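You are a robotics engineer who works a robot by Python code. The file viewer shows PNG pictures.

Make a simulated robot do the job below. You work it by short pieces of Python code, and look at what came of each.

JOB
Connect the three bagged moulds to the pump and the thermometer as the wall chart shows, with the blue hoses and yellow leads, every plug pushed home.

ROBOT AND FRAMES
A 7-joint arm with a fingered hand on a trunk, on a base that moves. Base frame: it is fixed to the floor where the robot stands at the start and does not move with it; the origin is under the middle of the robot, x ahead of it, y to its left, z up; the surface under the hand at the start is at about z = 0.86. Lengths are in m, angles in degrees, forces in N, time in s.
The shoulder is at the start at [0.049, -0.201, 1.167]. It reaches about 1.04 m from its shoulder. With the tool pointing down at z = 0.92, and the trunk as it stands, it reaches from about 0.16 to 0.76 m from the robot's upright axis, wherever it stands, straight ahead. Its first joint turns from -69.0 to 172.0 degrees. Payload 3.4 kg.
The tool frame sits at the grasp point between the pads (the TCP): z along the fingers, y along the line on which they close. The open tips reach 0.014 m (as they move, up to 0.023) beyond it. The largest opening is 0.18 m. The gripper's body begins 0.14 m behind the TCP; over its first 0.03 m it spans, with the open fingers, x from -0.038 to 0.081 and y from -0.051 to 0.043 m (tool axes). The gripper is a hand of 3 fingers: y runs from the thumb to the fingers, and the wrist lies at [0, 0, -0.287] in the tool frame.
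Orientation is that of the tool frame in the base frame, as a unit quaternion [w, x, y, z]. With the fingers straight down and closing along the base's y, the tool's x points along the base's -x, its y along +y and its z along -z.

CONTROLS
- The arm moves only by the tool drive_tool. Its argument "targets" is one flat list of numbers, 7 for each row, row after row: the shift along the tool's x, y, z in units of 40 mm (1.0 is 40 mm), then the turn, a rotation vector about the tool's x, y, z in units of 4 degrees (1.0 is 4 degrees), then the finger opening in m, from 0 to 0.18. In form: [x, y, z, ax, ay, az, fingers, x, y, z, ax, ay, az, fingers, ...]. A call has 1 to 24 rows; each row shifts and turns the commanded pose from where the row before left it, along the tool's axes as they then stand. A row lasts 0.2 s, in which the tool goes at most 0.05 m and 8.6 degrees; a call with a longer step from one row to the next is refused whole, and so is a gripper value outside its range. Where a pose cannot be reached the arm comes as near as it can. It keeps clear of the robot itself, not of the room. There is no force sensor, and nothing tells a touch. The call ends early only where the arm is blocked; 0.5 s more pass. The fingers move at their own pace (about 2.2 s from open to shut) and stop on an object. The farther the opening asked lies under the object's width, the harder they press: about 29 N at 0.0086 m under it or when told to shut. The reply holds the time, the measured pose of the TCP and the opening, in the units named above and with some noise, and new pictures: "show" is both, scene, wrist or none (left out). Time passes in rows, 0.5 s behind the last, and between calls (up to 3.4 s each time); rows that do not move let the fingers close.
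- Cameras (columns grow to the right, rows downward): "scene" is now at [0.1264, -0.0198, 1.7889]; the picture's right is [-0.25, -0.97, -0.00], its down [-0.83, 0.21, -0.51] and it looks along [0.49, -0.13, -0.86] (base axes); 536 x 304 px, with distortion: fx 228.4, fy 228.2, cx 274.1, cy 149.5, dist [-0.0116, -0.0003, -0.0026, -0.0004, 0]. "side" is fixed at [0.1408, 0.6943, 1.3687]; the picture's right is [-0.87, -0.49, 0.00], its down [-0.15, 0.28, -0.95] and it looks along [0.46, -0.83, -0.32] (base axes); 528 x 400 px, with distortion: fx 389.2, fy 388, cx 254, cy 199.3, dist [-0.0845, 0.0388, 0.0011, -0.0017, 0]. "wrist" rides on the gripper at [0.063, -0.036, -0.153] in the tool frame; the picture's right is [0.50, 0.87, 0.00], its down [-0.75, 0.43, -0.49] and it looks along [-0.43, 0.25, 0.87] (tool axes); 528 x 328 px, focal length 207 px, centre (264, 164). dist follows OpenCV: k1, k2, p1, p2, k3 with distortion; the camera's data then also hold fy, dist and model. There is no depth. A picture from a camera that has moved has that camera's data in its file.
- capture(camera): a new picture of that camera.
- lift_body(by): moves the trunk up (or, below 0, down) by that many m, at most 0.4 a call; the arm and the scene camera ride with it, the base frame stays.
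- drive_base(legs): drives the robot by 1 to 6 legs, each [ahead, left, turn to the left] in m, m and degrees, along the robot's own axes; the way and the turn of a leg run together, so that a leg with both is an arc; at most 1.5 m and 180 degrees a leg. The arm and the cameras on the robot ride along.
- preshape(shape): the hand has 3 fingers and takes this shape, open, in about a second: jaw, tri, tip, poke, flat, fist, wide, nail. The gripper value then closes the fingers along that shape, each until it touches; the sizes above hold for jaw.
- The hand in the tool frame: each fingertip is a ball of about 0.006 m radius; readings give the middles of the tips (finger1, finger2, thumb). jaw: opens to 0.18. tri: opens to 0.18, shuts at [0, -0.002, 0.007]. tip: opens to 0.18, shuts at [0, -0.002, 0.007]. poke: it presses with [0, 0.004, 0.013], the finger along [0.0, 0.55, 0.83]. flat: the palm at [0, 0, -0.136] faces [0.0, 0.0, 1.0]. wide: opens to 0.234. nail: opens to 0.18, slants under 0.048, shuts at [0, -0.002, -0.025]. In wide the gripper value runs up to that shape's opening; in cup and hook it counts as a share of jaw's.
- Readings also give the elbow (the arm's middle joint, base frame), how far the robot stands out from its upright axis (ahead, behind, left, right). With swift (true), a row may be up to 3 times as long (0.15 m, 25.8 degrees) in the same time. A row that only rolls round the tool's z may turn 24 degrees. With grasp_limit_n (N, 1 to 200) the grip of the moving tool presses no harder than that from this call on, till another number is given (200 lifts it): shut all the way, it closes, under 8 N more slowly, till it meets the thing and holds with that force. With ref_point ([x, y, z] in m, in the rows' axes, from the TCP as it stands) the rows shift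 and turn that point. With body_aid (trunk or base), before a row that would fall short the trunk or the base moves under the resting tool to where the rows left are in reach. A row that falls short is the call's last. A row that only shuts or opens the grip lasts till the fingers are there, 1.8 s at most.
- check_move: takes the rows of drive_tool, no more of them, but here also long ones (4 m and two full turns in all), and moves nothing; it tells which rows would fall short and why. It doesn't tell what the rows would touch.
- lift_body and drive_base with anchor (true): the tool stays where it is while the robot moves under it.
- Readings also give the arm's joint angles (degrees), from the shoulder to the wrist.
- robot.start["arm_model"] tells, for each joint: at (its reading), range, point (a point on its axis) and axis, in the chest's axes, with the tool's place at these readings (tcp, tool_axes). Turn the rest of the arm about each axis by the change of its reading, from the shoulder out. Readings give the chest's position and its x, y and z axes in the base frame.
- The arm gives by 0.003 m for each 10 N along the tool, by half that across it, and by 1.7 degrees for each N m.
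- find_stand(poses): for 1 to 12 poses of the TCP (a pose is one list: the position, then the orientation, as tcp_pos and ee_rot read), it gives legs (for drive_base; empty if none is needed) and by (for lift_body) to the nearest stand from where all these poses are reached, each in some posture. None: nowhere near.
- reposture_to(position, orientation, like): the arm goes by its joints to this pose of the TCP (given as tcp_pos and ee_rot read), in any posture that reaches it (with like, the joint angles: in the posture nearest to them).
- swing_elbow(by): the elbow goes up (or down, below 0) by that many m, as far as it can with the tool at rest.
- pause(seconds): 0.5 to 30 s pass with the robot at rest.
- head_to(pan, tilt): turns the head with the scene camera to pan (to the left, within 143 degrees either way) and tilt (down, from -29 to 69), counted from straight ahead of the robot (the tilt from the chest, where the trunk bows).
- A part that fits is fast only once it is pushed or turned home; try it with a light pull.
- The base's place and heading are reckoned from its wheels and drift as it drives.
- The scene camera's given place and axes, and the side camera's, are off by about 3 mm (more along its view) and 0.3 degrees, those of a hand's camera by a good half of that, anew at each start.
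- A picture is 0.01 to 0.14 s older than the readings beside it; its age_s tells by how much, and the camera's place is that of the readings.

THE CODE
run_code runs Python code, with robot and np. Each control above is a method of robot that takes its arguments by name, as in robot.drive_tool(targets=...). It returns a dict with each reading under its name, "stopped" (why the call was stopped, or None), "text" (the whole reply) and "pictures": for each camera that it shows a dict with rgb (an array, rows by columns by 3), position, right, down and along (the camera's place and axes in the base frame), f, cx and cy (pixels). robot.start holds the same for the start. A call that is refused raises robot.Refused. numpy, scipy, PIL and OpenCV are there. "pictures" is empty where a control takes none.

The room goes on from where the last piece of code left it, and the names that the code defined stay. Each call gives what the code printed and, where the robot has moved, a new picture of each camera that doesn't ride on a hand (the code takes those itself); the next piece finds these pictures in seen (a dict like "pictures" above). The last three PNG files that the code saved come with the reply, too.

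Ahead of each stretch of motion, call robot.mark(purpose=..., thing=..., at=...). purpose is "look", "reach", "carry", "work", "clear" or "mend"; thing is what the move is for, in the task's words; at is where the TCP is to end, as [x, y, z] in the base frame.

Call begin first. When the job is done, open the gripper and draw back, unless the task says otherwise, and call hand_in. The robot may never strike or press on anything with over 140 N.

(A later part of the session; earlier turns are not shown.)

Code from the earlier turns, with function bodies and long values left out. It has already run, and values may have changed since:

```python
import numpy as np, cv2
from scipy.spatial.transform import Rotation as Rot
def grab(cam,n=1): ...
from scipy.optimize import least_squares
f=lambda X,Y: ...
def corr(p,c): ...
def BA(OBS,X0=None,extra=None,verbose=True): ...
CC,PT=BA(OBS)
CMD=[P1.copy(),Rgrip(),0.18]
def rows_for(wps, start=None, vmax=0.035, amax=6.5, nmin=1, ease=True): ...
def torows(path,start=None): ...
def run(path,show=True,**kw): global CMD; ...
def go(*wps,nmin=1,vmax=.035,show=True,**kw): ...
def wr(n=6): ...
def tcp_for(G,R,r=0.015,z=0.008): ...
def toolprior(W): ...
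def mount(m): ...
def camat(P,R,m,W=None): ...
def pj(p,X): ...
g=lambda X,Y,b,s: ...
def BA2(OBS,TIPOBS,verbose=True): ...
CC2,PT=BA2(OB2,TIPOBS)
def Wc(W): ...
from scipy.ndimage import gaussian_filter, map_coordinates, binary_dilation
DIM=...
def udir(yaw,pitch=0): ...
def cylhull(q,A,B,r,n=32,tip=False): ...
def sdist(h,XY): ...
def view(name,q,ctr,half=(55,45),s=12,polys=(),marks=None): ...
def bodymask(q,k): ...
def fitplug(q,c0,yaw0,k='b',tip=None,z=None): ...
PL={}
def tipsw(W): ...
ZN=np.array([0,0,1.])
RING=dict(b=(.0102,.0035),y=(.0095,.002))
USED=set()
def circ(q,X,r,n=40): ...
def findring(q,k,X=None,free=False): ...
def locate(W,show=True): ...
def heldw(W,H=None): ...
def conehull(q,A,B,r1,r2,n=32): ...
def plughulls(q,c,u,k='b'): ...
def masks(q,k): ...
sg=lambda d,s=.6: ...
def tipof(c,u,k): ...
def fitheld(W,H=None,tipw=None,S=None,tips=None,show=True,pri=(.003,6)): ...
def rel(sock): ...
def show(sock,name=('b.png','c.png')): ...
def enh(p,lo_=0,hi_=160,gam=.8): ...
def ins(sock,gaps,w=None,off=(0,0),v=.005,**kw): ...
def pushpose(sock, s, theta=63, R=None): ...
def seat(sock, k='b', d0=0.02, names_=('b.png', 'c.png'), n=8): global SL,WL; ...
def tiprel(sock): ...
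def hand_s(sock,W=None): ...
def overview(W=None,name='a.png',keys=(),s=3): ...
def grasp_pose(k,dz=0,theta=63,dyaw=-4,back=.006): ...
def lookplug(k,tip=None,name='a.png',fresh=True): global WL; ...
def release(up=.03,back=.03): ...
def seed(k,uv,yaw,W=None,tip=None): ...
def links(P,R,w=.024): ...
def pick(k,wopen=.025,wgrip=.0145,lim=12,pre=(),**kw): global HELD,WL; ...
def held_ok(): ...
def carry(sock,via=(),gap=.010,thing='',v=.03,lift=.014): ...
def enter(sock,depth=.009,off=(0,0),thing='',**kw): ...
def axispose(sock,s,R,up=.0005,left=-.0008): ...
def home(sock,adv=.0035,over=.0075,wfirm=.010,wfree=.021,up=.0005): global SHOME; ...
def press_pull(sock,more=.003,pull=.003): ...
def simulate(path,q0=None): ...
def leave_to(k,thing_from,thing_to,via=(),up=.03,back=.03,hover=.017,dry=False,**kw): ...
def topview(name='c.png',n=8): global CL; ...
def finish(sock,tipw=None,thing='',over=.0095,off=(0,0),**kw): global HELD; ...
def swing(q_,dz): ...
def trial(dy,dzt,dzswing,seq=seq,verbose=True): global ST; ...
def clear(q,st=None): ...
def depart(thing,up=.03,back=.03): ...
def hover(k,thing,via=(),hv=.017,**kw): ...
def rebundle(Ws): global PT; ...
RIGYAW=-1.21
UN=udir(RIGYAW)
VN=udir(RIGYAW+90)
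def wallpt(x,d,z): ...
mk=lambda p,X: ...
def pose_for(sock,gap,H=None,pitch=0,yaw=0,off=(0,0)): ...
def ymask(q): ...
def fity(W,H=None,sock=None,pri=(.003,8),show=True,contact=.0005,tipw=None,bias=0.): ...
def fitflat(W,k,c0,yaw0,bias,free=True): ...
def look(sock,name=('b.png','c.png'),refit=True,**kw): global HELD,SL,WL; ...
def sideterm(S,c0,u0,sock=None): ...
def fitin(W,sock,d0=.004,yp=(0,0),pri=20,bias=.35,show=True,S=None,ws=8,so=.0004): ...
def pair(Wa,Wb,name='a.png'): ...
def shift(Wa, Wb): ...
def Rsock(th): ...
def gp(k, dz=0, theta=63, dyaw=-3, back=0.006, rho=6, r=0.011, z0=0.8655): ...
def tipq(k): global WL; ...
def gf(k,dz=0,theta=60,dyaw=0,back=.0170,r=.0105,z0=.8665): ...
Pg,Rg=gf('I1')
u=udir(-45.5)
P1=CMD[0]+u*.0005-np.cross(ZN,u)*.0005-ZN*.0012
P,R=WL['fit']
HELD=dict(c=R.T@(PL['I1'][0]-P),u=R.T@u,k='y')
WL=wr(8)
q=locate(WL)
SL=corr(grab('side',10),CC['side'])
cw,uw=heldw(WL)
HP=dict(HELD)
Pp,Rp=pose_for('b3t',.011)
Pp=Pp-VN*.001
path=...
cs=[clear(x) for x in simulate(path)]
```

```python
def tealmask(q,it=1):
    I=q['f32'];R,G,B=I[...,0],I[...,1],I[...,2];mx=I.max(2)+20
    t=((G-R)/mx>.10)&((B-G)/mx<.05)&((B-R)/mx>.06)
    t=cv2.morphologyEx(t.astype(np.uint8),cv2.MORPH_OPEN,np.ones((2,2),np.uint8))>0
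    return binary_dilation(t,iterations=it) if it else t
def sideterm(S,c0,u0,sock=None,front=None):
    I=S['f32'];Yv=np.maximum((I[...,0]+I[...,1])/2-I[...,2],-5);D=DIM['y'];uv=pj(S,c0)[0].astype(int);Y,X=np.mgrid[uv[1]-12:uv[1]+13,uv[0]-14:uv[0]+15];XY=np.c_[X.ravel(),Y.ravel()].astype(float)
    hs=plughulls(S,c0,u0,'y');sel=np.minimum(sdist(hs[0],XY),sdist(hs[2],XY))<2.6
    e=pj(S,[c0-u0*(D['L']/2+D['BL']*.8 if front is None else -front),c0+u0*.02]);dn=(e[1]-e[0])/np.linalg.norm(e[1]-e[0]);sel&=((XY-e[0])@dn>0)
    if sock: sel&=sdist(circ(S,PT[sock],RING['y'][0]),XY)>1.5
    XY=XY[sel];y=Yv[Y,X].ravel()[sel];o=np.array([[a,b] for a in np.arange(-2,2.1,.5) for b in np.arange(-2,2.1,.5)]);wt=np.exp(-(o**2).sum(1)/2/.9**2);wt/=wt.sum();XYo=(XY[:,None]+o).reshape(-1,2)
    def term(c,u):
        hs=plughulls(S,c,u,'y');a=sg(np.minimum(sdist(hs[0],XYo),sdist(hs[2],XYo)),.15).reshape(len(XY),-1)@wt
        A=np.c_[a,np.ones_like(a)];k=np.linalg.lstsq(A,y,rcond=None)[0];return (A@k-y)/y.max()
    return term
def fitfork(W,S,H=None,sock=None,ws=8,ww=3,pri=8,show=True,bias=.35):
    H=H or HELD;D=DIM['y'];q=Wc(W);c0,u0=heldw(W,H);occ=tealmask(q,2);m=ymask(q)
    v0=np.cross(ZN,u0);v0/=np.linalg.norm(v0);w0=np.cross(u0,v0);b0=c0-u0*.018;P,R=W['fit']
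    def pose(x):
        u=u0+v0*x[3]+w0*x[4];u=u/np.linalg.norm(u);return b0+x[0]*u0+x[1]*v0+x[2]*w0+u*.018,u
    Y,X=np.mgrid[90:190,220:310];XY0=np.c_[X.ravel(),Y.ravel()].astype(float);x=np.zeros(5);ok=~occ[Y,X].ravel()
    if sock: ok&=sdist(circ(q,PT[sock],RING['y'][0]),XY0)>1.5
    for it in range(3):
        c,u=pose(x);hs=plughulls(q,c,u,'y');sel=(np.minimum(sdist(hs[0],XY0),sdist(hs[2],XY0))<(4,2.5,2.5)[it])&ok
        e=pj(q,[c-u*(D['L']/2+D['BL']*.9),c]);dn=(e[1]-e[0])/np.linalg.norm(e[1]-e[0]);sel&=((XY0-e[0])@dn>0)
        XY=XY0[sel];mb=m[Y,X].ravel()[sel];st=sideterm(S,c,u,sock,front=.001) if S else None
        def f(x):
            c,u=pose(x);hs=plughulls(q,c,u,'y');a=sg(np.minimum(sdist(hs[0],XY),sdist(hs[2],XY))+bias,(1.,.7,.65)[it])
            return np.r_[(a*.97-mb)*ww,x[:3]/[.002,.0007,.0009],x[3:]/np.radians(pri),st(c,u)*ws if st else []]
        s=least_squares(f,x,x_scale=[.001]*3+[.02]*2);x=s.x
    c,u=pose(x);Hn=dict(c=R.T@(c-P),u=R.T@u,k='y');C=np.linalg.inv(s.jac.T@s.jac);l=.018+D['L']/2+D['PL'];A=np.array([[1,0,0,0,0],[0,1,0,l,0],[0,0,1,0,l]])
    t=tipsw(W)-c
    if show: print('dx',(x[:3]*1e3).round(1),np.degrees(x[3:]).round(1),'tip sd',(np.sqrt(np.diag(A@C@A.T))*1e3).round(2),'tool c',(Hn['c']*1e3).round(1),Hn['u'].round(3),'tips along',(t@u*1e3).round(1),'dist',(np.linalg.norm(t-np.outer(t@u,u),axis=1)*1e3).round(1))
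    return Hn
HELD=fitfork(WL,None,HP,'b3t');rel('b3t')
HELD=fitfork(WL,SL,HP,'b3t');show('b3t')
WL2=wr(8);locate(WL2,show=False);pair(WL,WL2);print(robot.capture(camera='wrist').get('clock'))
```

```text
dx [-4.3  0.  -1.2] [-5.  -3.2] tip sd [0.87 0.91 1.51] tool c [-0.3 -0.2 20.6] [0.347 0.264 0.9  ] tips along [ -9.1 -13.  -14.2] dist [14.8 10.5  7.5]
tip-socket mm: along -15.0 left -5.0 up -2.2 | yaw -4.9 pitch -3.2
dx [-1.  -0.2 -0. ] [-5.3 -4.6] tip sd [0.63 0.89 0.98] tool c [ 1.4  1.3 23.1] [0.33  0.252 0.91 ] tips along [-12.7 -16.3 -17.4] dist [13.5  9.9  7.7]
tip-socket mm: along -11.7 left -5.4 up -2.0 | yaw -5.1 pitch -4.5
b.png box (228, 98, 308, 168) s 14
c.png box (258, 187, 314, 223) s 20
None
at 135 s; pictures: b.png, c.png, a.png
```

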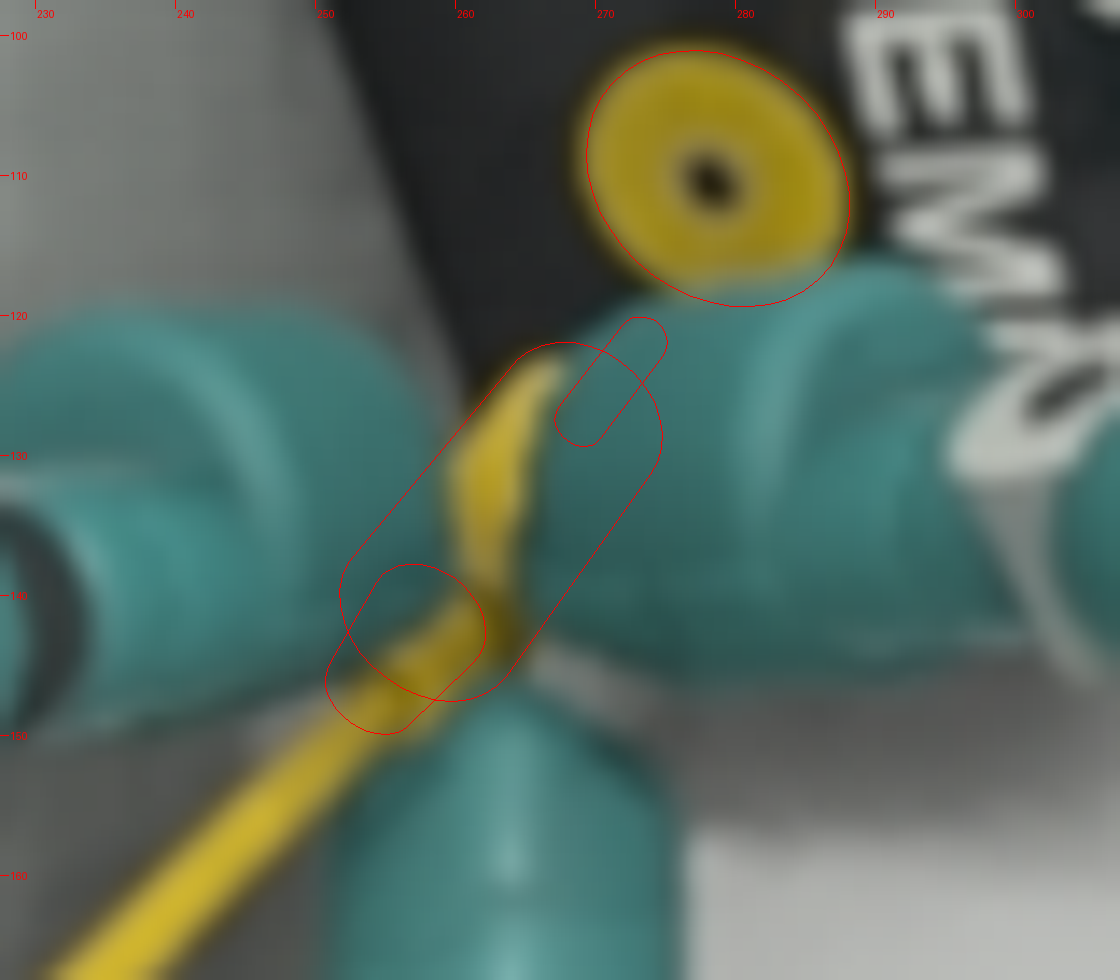

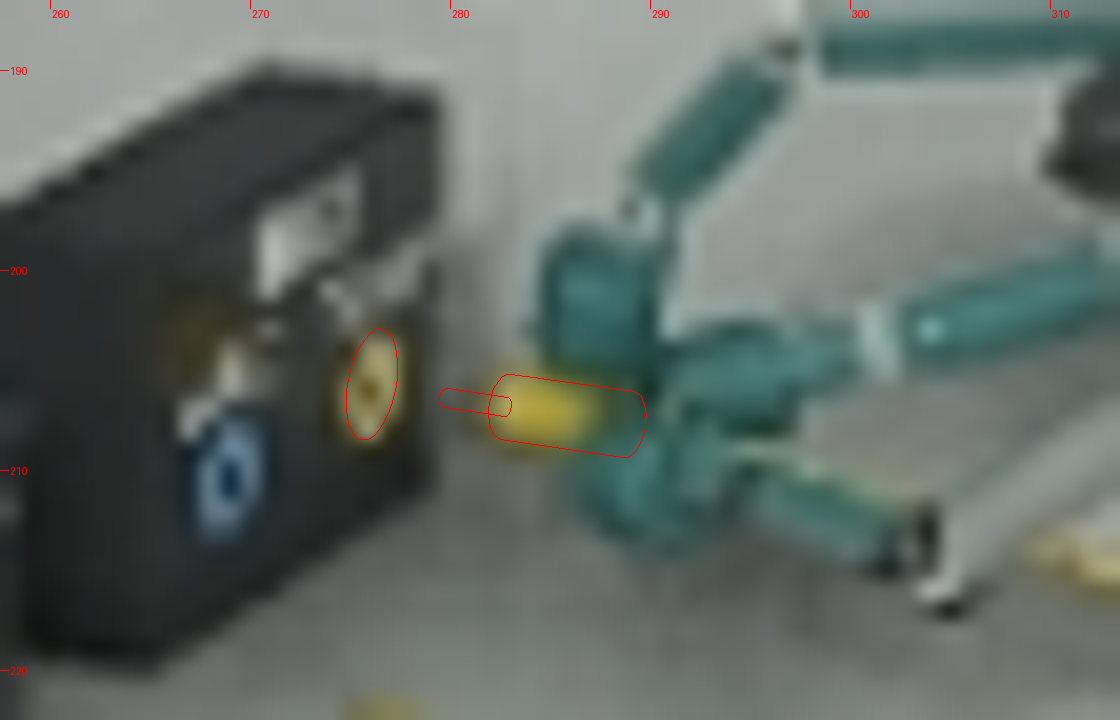

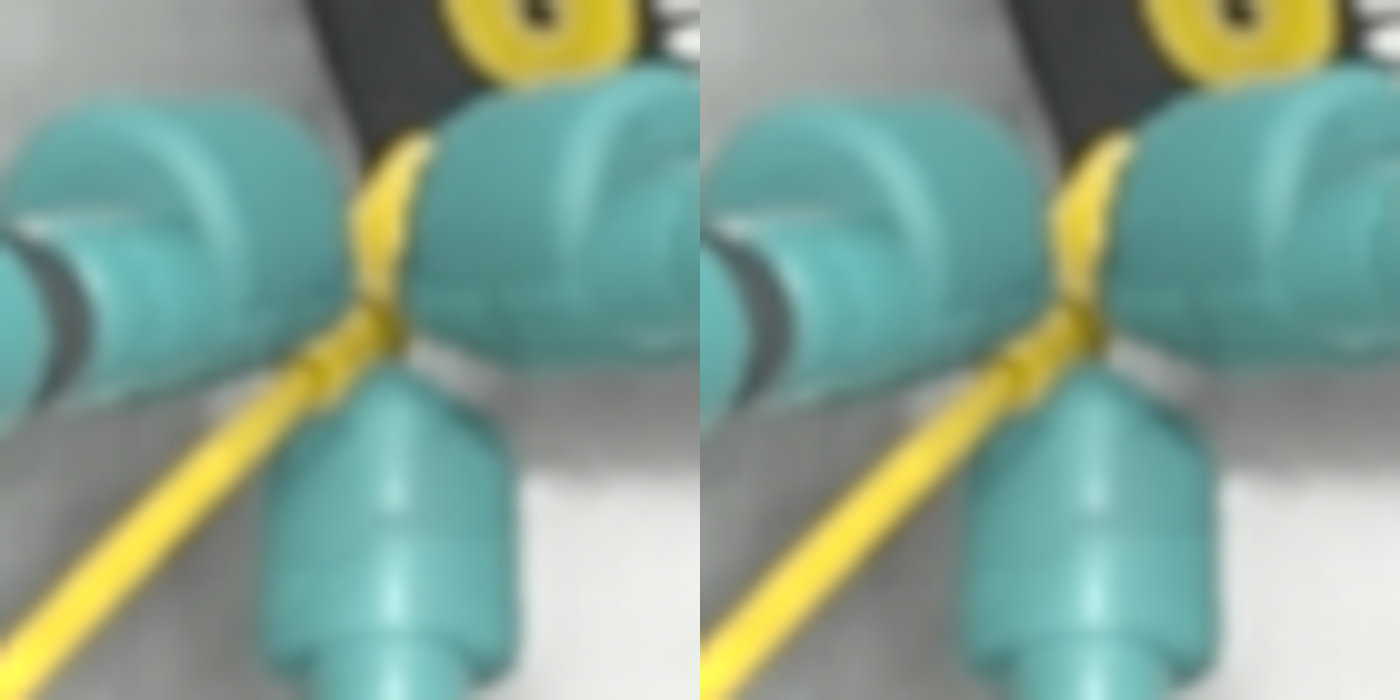

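```python
def aim(sock,gap,yaw=0,pitch=0):
    # command that brings the measured pin tip onto the socket axis at the given gap (keeps the present servo offset)
    cw,uw=heldw(WL);ut=udir(RIGYAW+yaw,pitch);ax=np.cross(uw,ut);dR=Rot.from_rotvec(ax).as_matrix();Pf,Rf=WL['fit'];D=DIM[HELD['k']]
    tip=HELD['c']+HELD['u']*(D['L']/2+D['PL']);Pn=PT[sock]-UN*gap-dR@Rf@tip
    return Pn-(Pf-WL['cmd'][0]),dR@WL['cmd'][1]
P1,R1=aim('b3t',.005,yaw=-1.5);path=rows_for([(P1,R1,CMD[2],.004)]);print(clear(simulate(path)[-1]))
robot.mark(purpose='work',thing='yellow lead, plug for BAG 3 TEMP',at=(P1+UN*.019).tolist())
W0=WL;run(path);look('b3t',refit=False);HELD=fitfork(WL,SL,HELD,'b3t',pri=4);show('b3t');pair(W0,WL)
```

```text
{'low': 0.061, 'ymin': -0.547, 'elbow': array([ 0.05, -0.44,  1.06]), 'q': array([ -0.,  38.,  -9.,  86.,   3., -19.,  82.])}
t 136.6 stop None tcp [0.6711, -0.5149, 0.8986] err mm [ 1.5 -0.6  1.2] deg [0.2 0.1 0.1] w 0.0056 
   q [-0.1, 38.2, -9.3, 86.0, 3.2, -18.6, 81.5] elb [0.0523, -0.4348, 1.0665] tips [[0.0082, 0.0038, 0.006], [-0.0071, 0.0064, 0.0068], [-0.0005, -0.0098, 0.0077]]
rings {'t3': (0.1, 0.3, 0.99), 'b3v': (-0.1, -0.2, 1.01)}
fit-cmd mm [1.6 0.1 1. ] deg [0.2  0.03 0.1 ]
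tip-socket mm: along -4.0 left 0.3 up -0.5 | yaw -1.6 pitch -0.1
b.png box (228, 98, 308, 168) s 14
c.png box (258, 187, 314, 223) s 20
dx [-0.5 -0.1 -0.5] [-0.3 -0.4] tip sd [0.66 0.79 0.87] tool c [ 0.8  0.9 22.9] [0.322 0.25  0.913] tips along [-12.3 -15.9 -17. ] dist [14.  10.   7.7]
tip-socket mm: along -4.5 left 0.1 up -1.3 | yaw -1.8 pitch -0.5
b.png box (228, 98, 308, 168) s 14
c.png box (258, 187, 314, 223) s 20
at 137 s; pictures: scene, side, b.png, c.png, a.png
```

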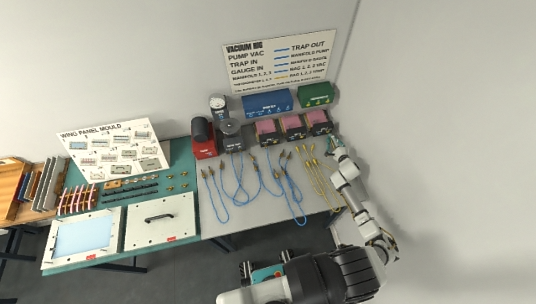

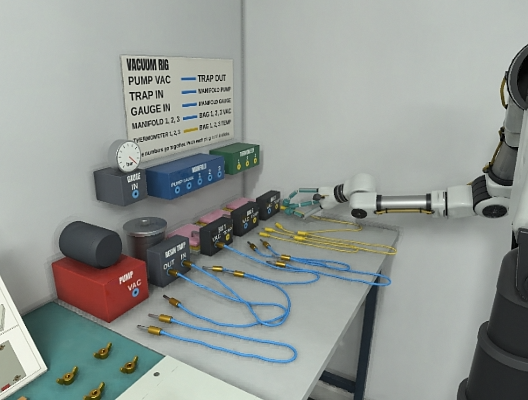

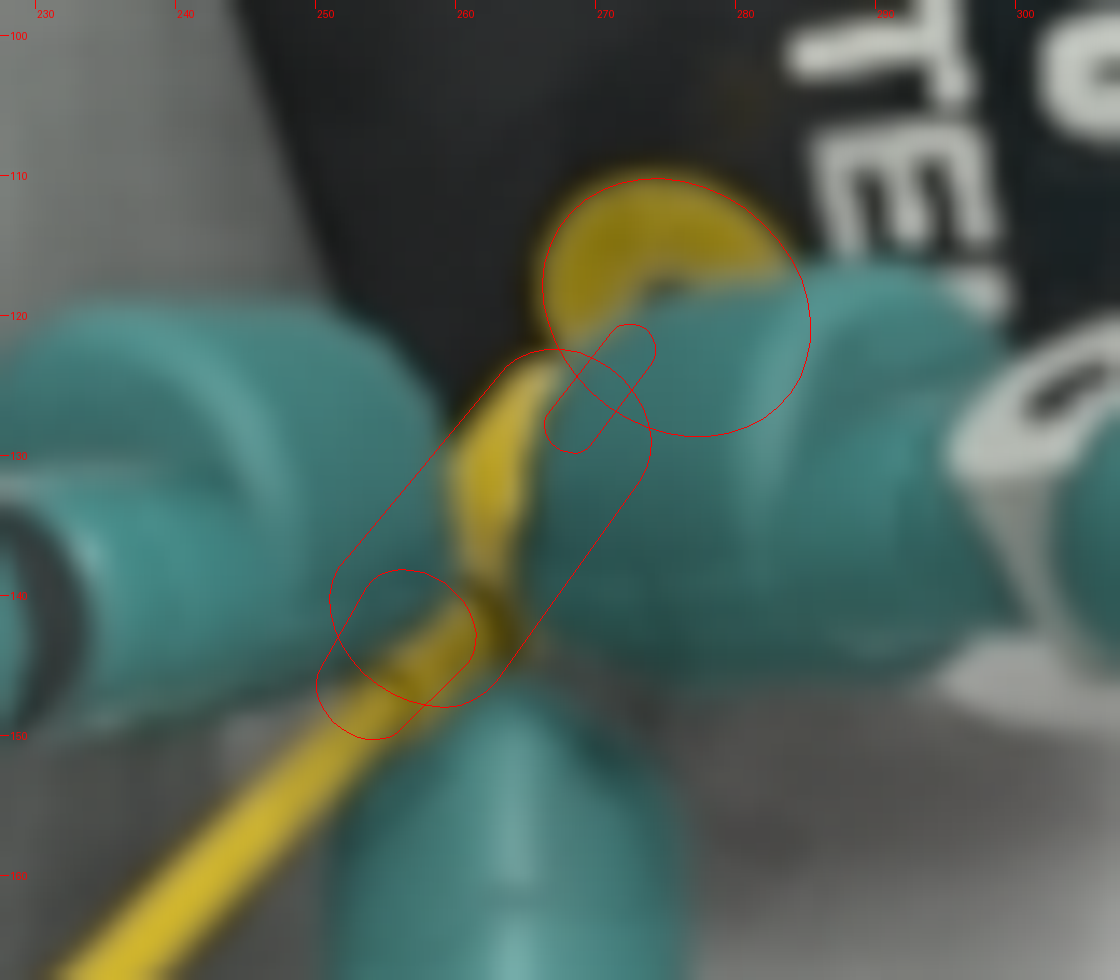

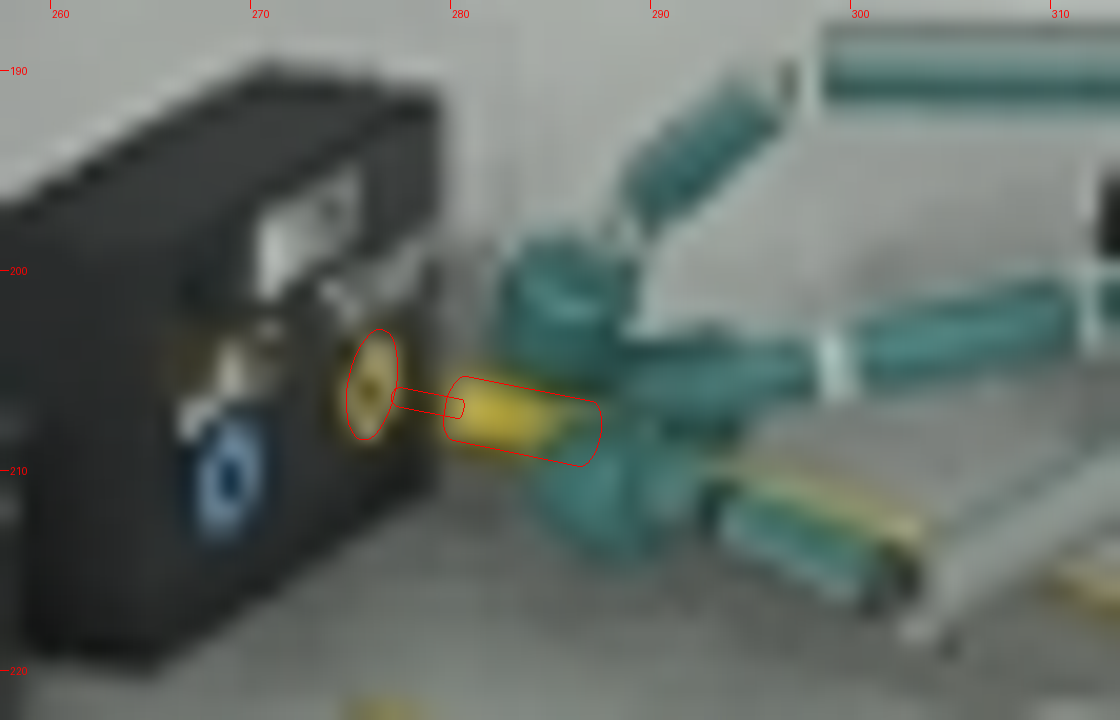

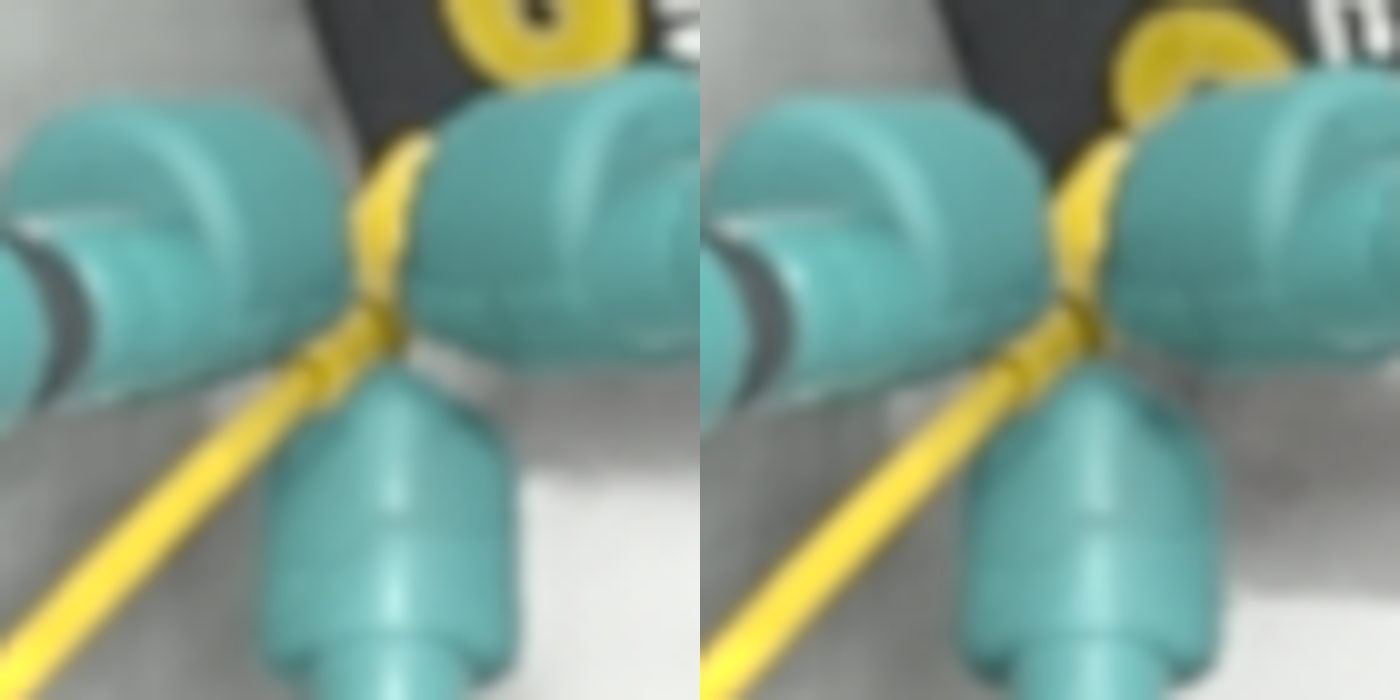

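```python
P1=CMD[0]+ZN*.0009+UN*.002;P2=P1+UN*.0065
W0=WL;go((P1,CMD[1],CMD[2],.003),(P2,CMD[1],CMD[2],.003));USED.add('b3t');look('b3t',refit=False);Hf=fitfork(WL,SL,HELD,'b3t',pri=4);pair(W0,WL);tiprel('b3t')
```

```text
t 137.8 stop None tcp [0.6773, -0.5151, 0.8976] err mm [-0.8 -0.6 -0.7] deg [ 0.1  0.  -0.1] w 0.0057 
   q [1.3, 38.1, -10.1, 85.0, 3.6, -18.7, 81.2] elb [0.0576, -0.4322, 1.0647] tips [[0.0082, 0.0038, 0.006], [-0.0071, 0.0064, 0.0068], [-0.0005, -0.0098, 0.0077]]
rings {'t3': (-0.0, 0.2, 1.0), 'b3v': (0.0, -0.3, 1.0)}
fit-cmd mm [0.  0.7 0.3] deg [ 0.14  0.01 -0.01]
tip-socket mm: along 2.4 left 0.5 up -1.1 | yaw -1.9 pitch -0.5
b.png box (228, 98, 308, 168) s 14
c.png box (258, 187, 314, 223) s 20
dx [ 1.7 -0.   1. ] [3.4 0.3] tip sd [1.01 1.92 1.17] tool c [ 2.8  1.3 24. ] [0.366 0.211 0.906] tips along [-13.8 -18.1 -18.3] dist [13.   9.5  8. ]
tips (along,left,up) mm
 [[-36.3   5.9  12.6]
 [-40.4  -6.6   4.4]
 [-41.    9.5  -2.6]]
at 138 s; pictures: scene, side, b.png, c.png, a.png
```

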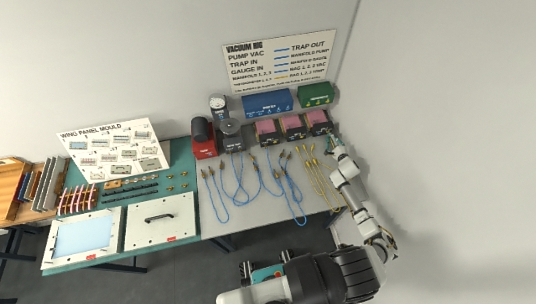

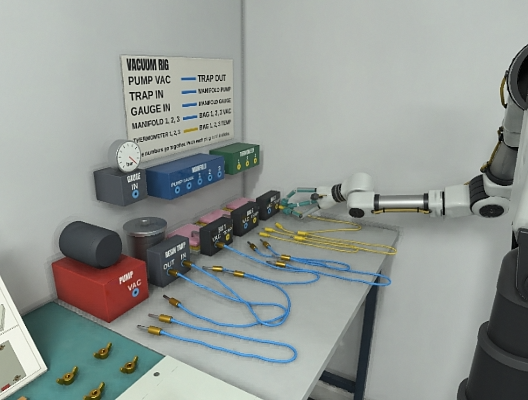

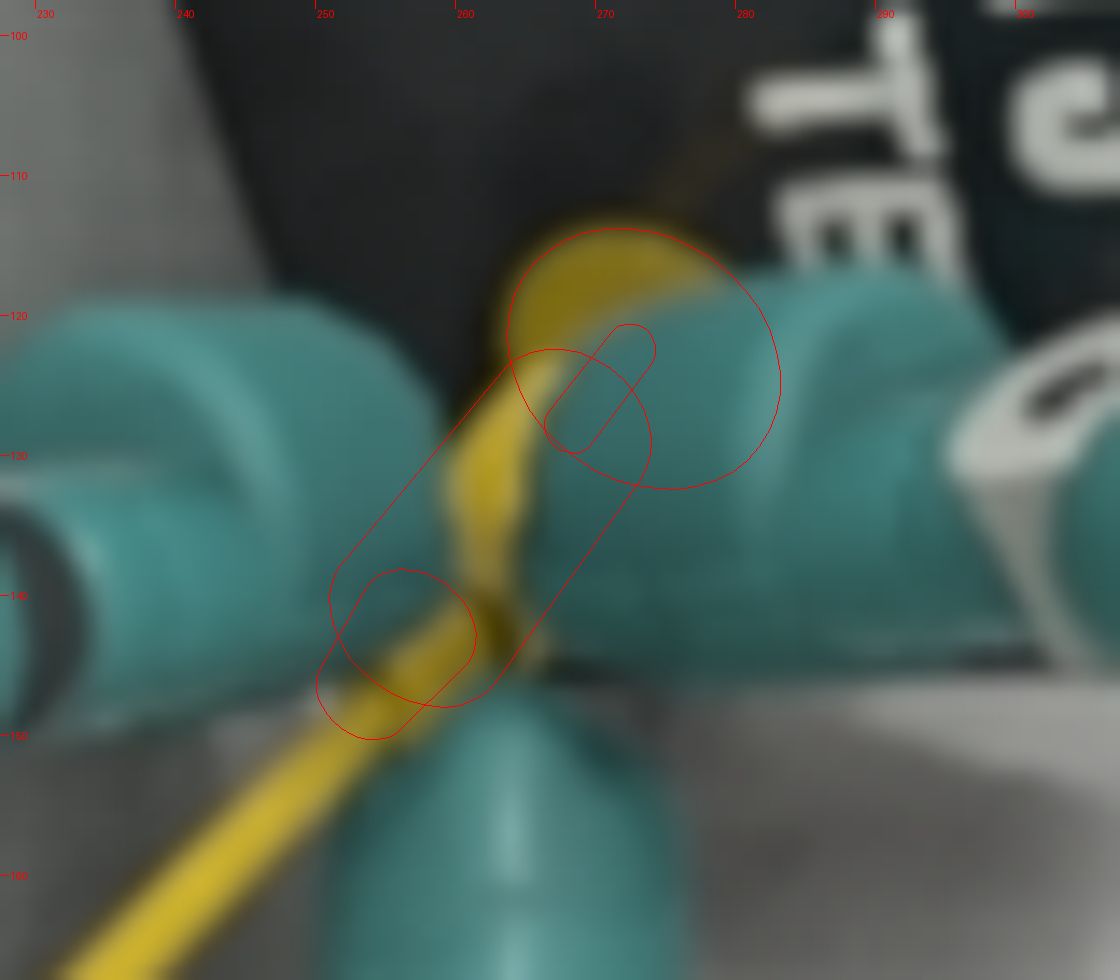

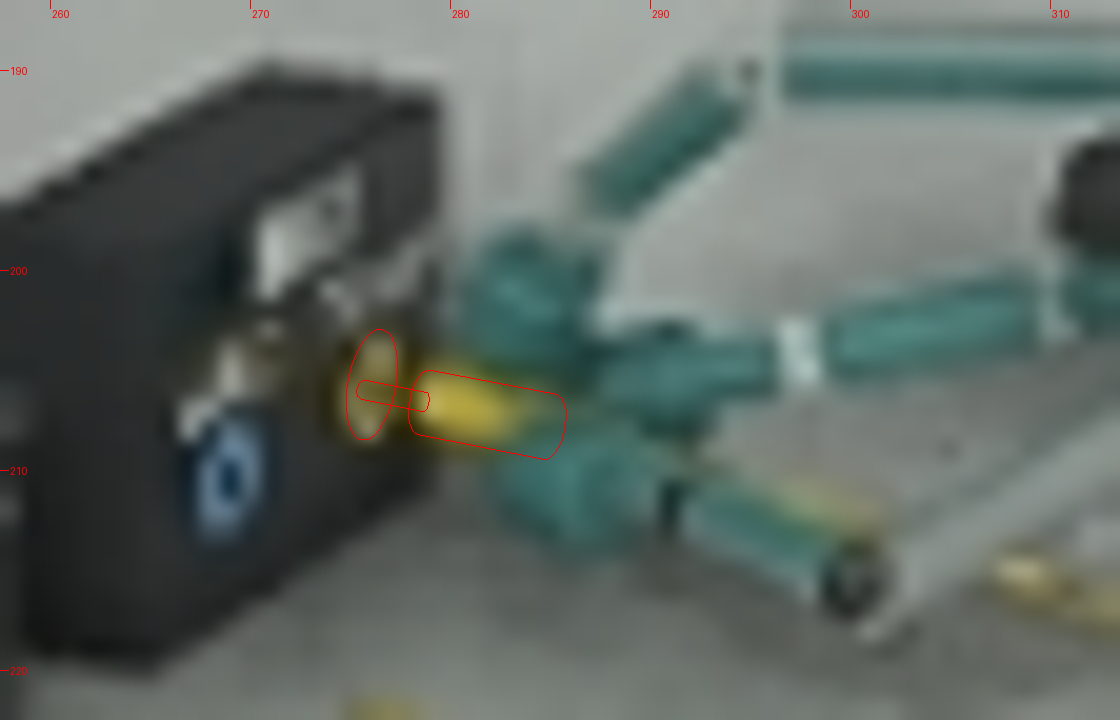

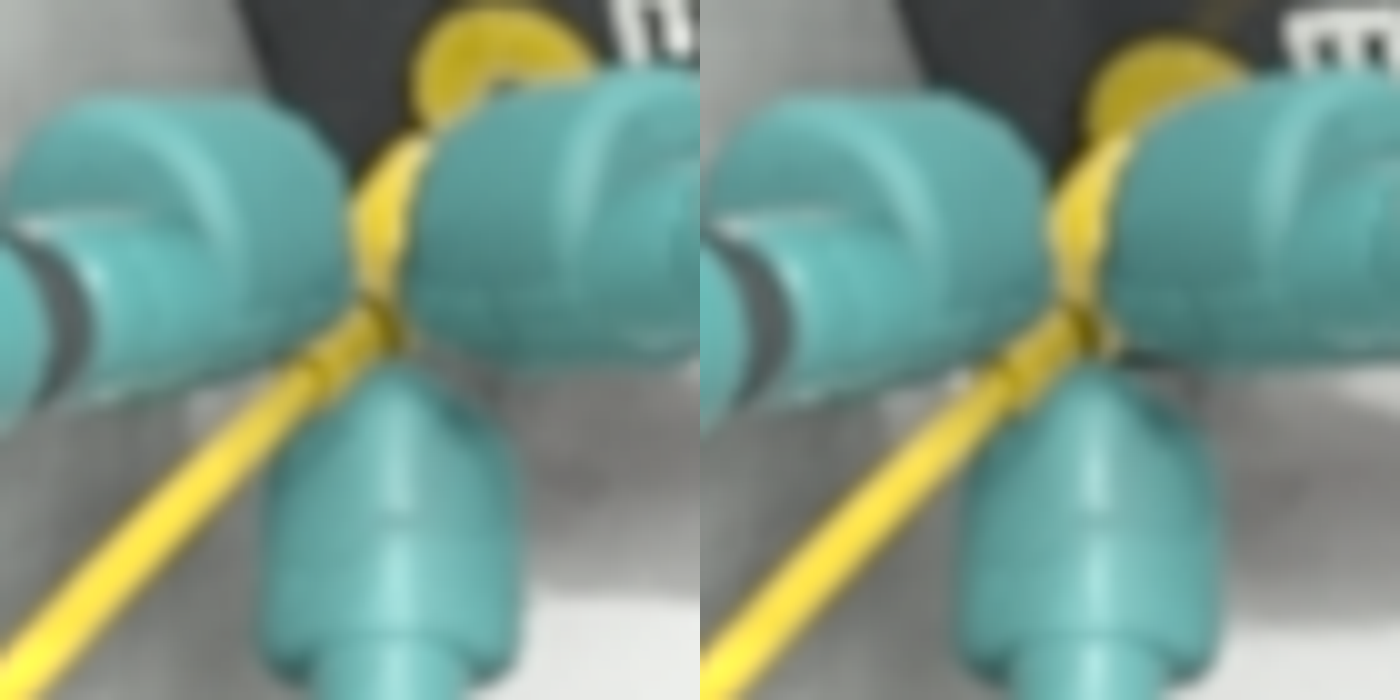

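```python
W0=WL;go((CMD[0]+UN*.008-VN*.0004+ZN*.0003,CMD[1],CMD[2],.003));look('b3t',refit=False);pair(W0,WL);tiprel('b3t')
```

```text
t 138.7 stop None tcp [0.6836, -0.5148, 0.8993] err mm [-2.5  0.3  0.7] deg [0.3 0.1 0.1] w 0.0061 
   q [2.6, 38.2, -10.8, 84.0, 4.1, -18.8, 80.9] elb [0.0632, -0.4331, 1.0653] tips [[0.0082, 0.0038, 0.006], [-0.0084, 0.0063, 0.0069], [-0.0005, -0.0098, 0.0077]]
rings {'t3': (0.0, 0.1, 0.99), 'b3v': (0.0, -0.1, 1.01)}
fit-cmd mm [-1.8  0.9  1.4] deg [0.27 0.09 0.07]
tip-socket mm: along 8.6 left 0.4 up 0.2 | yaw -1.9 pitch -0.5
b.png box (228, 98, 308, 168) s 14
c.png box (258, 187, 314, 223) s 20
tips (along,left,up) mm
 [[-30.1   5.8  14. ]
 [-34.6  -7.6   4.9]
 [-34.8   9.3  -1.1]]
at 139 s; pictures: scene, side, b.png, c.png, a.png
```

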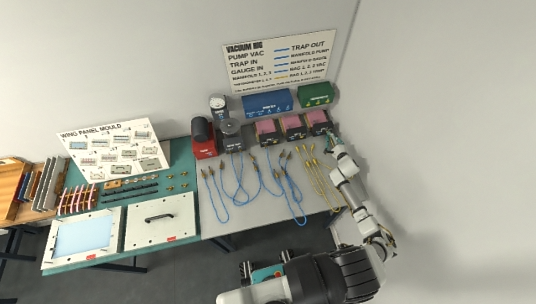

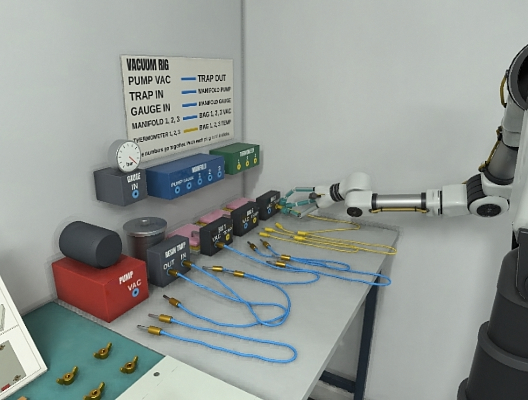

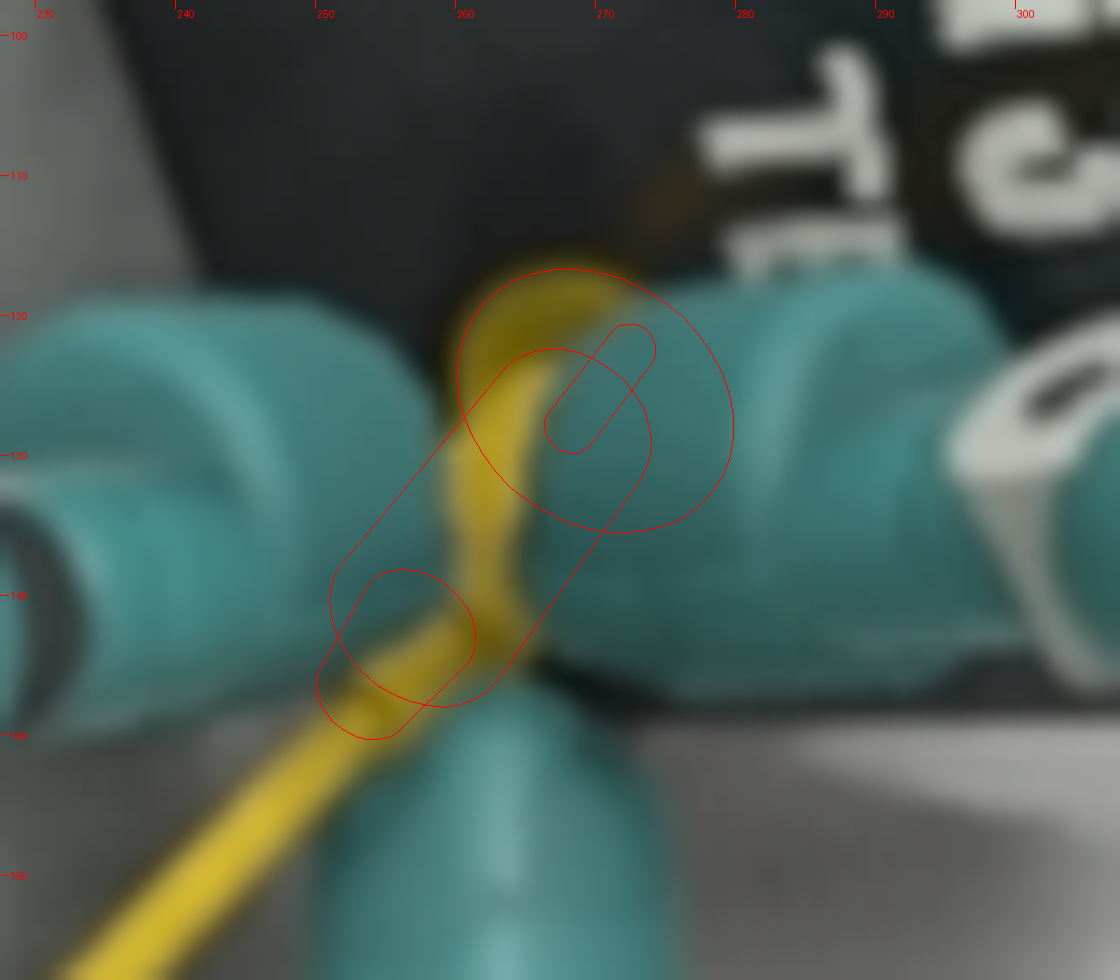

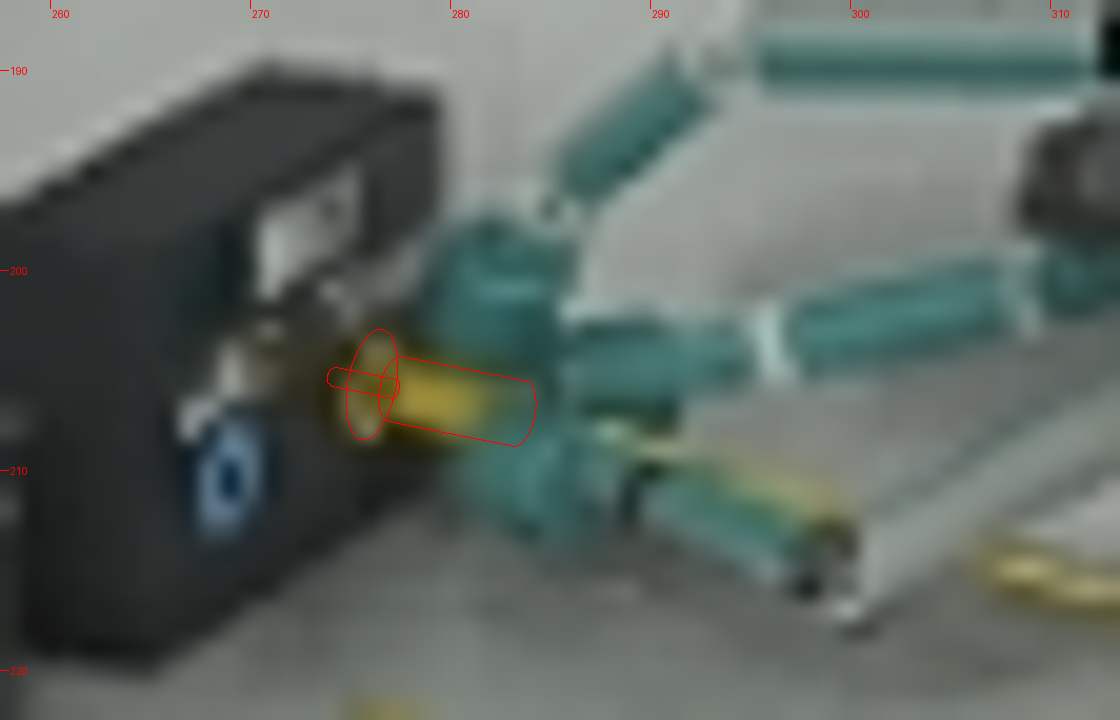

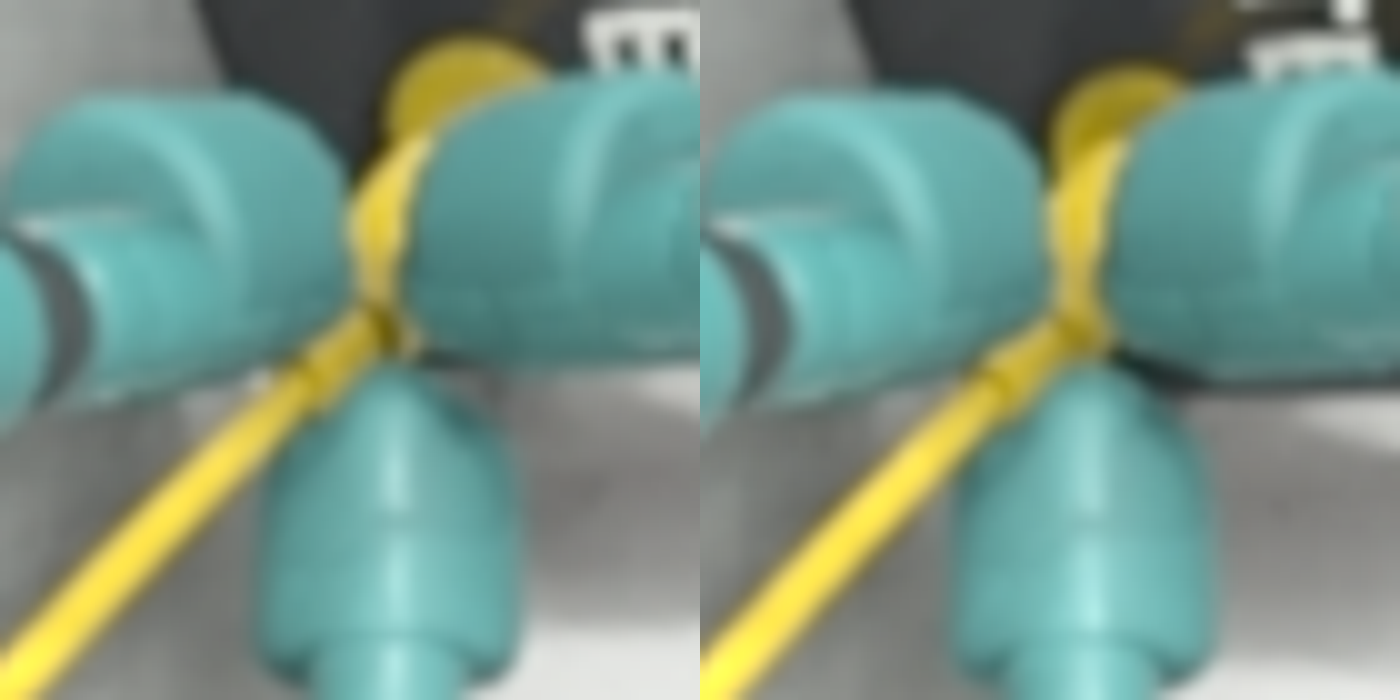

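```python
W0=WL;go((CMD[0]+UN*.008-ZN*.0007,CMD[1],CMD[2],.003));look('b3t',refit=False);pair(W0,WL);tiprel('b3t')
```

```text
t 140.0 stop None tcp [0.6911, -0.5153, 0.8967] err mm [-3.  -0.1 -1.2] deg [ 0.1  0.2 -0.1] w 0.0082 
   q [4.2, 37.9, -11.7, 82.4, 4.6, -18.7, 80.4] elb [0.0716, -0.4304, 1.0661] tips [[0.0046, 0.0031, 0.0045], [-0.0082, 0.0058, 0.0054], [0.0, -0.0081, 0.0063]]
rings {'t3': (0.0, 0.1, 0.99), 'b3v': (0.0, -0.2, 1.0)}
fit-cmd mm [-2.3  0.5  0.5] deg [ 0.14  0.19 -0.09]
tip-socket mm: along 16.0 left -0.2 up -1.4 | yaw -2.0 pitch -0.6
b.png box (228, 98, 308, 168) s 14
c.png box (258, 187, 314, 223) s 20
tips (along,left,up) mm
 [[-25.5   3.4  10.3]
 [-28.5  -7.5   3.7]
 [-28.1   8.   -0.7]]
at 140 s; pictures: scene, side, b.png, c.png, a.png
```

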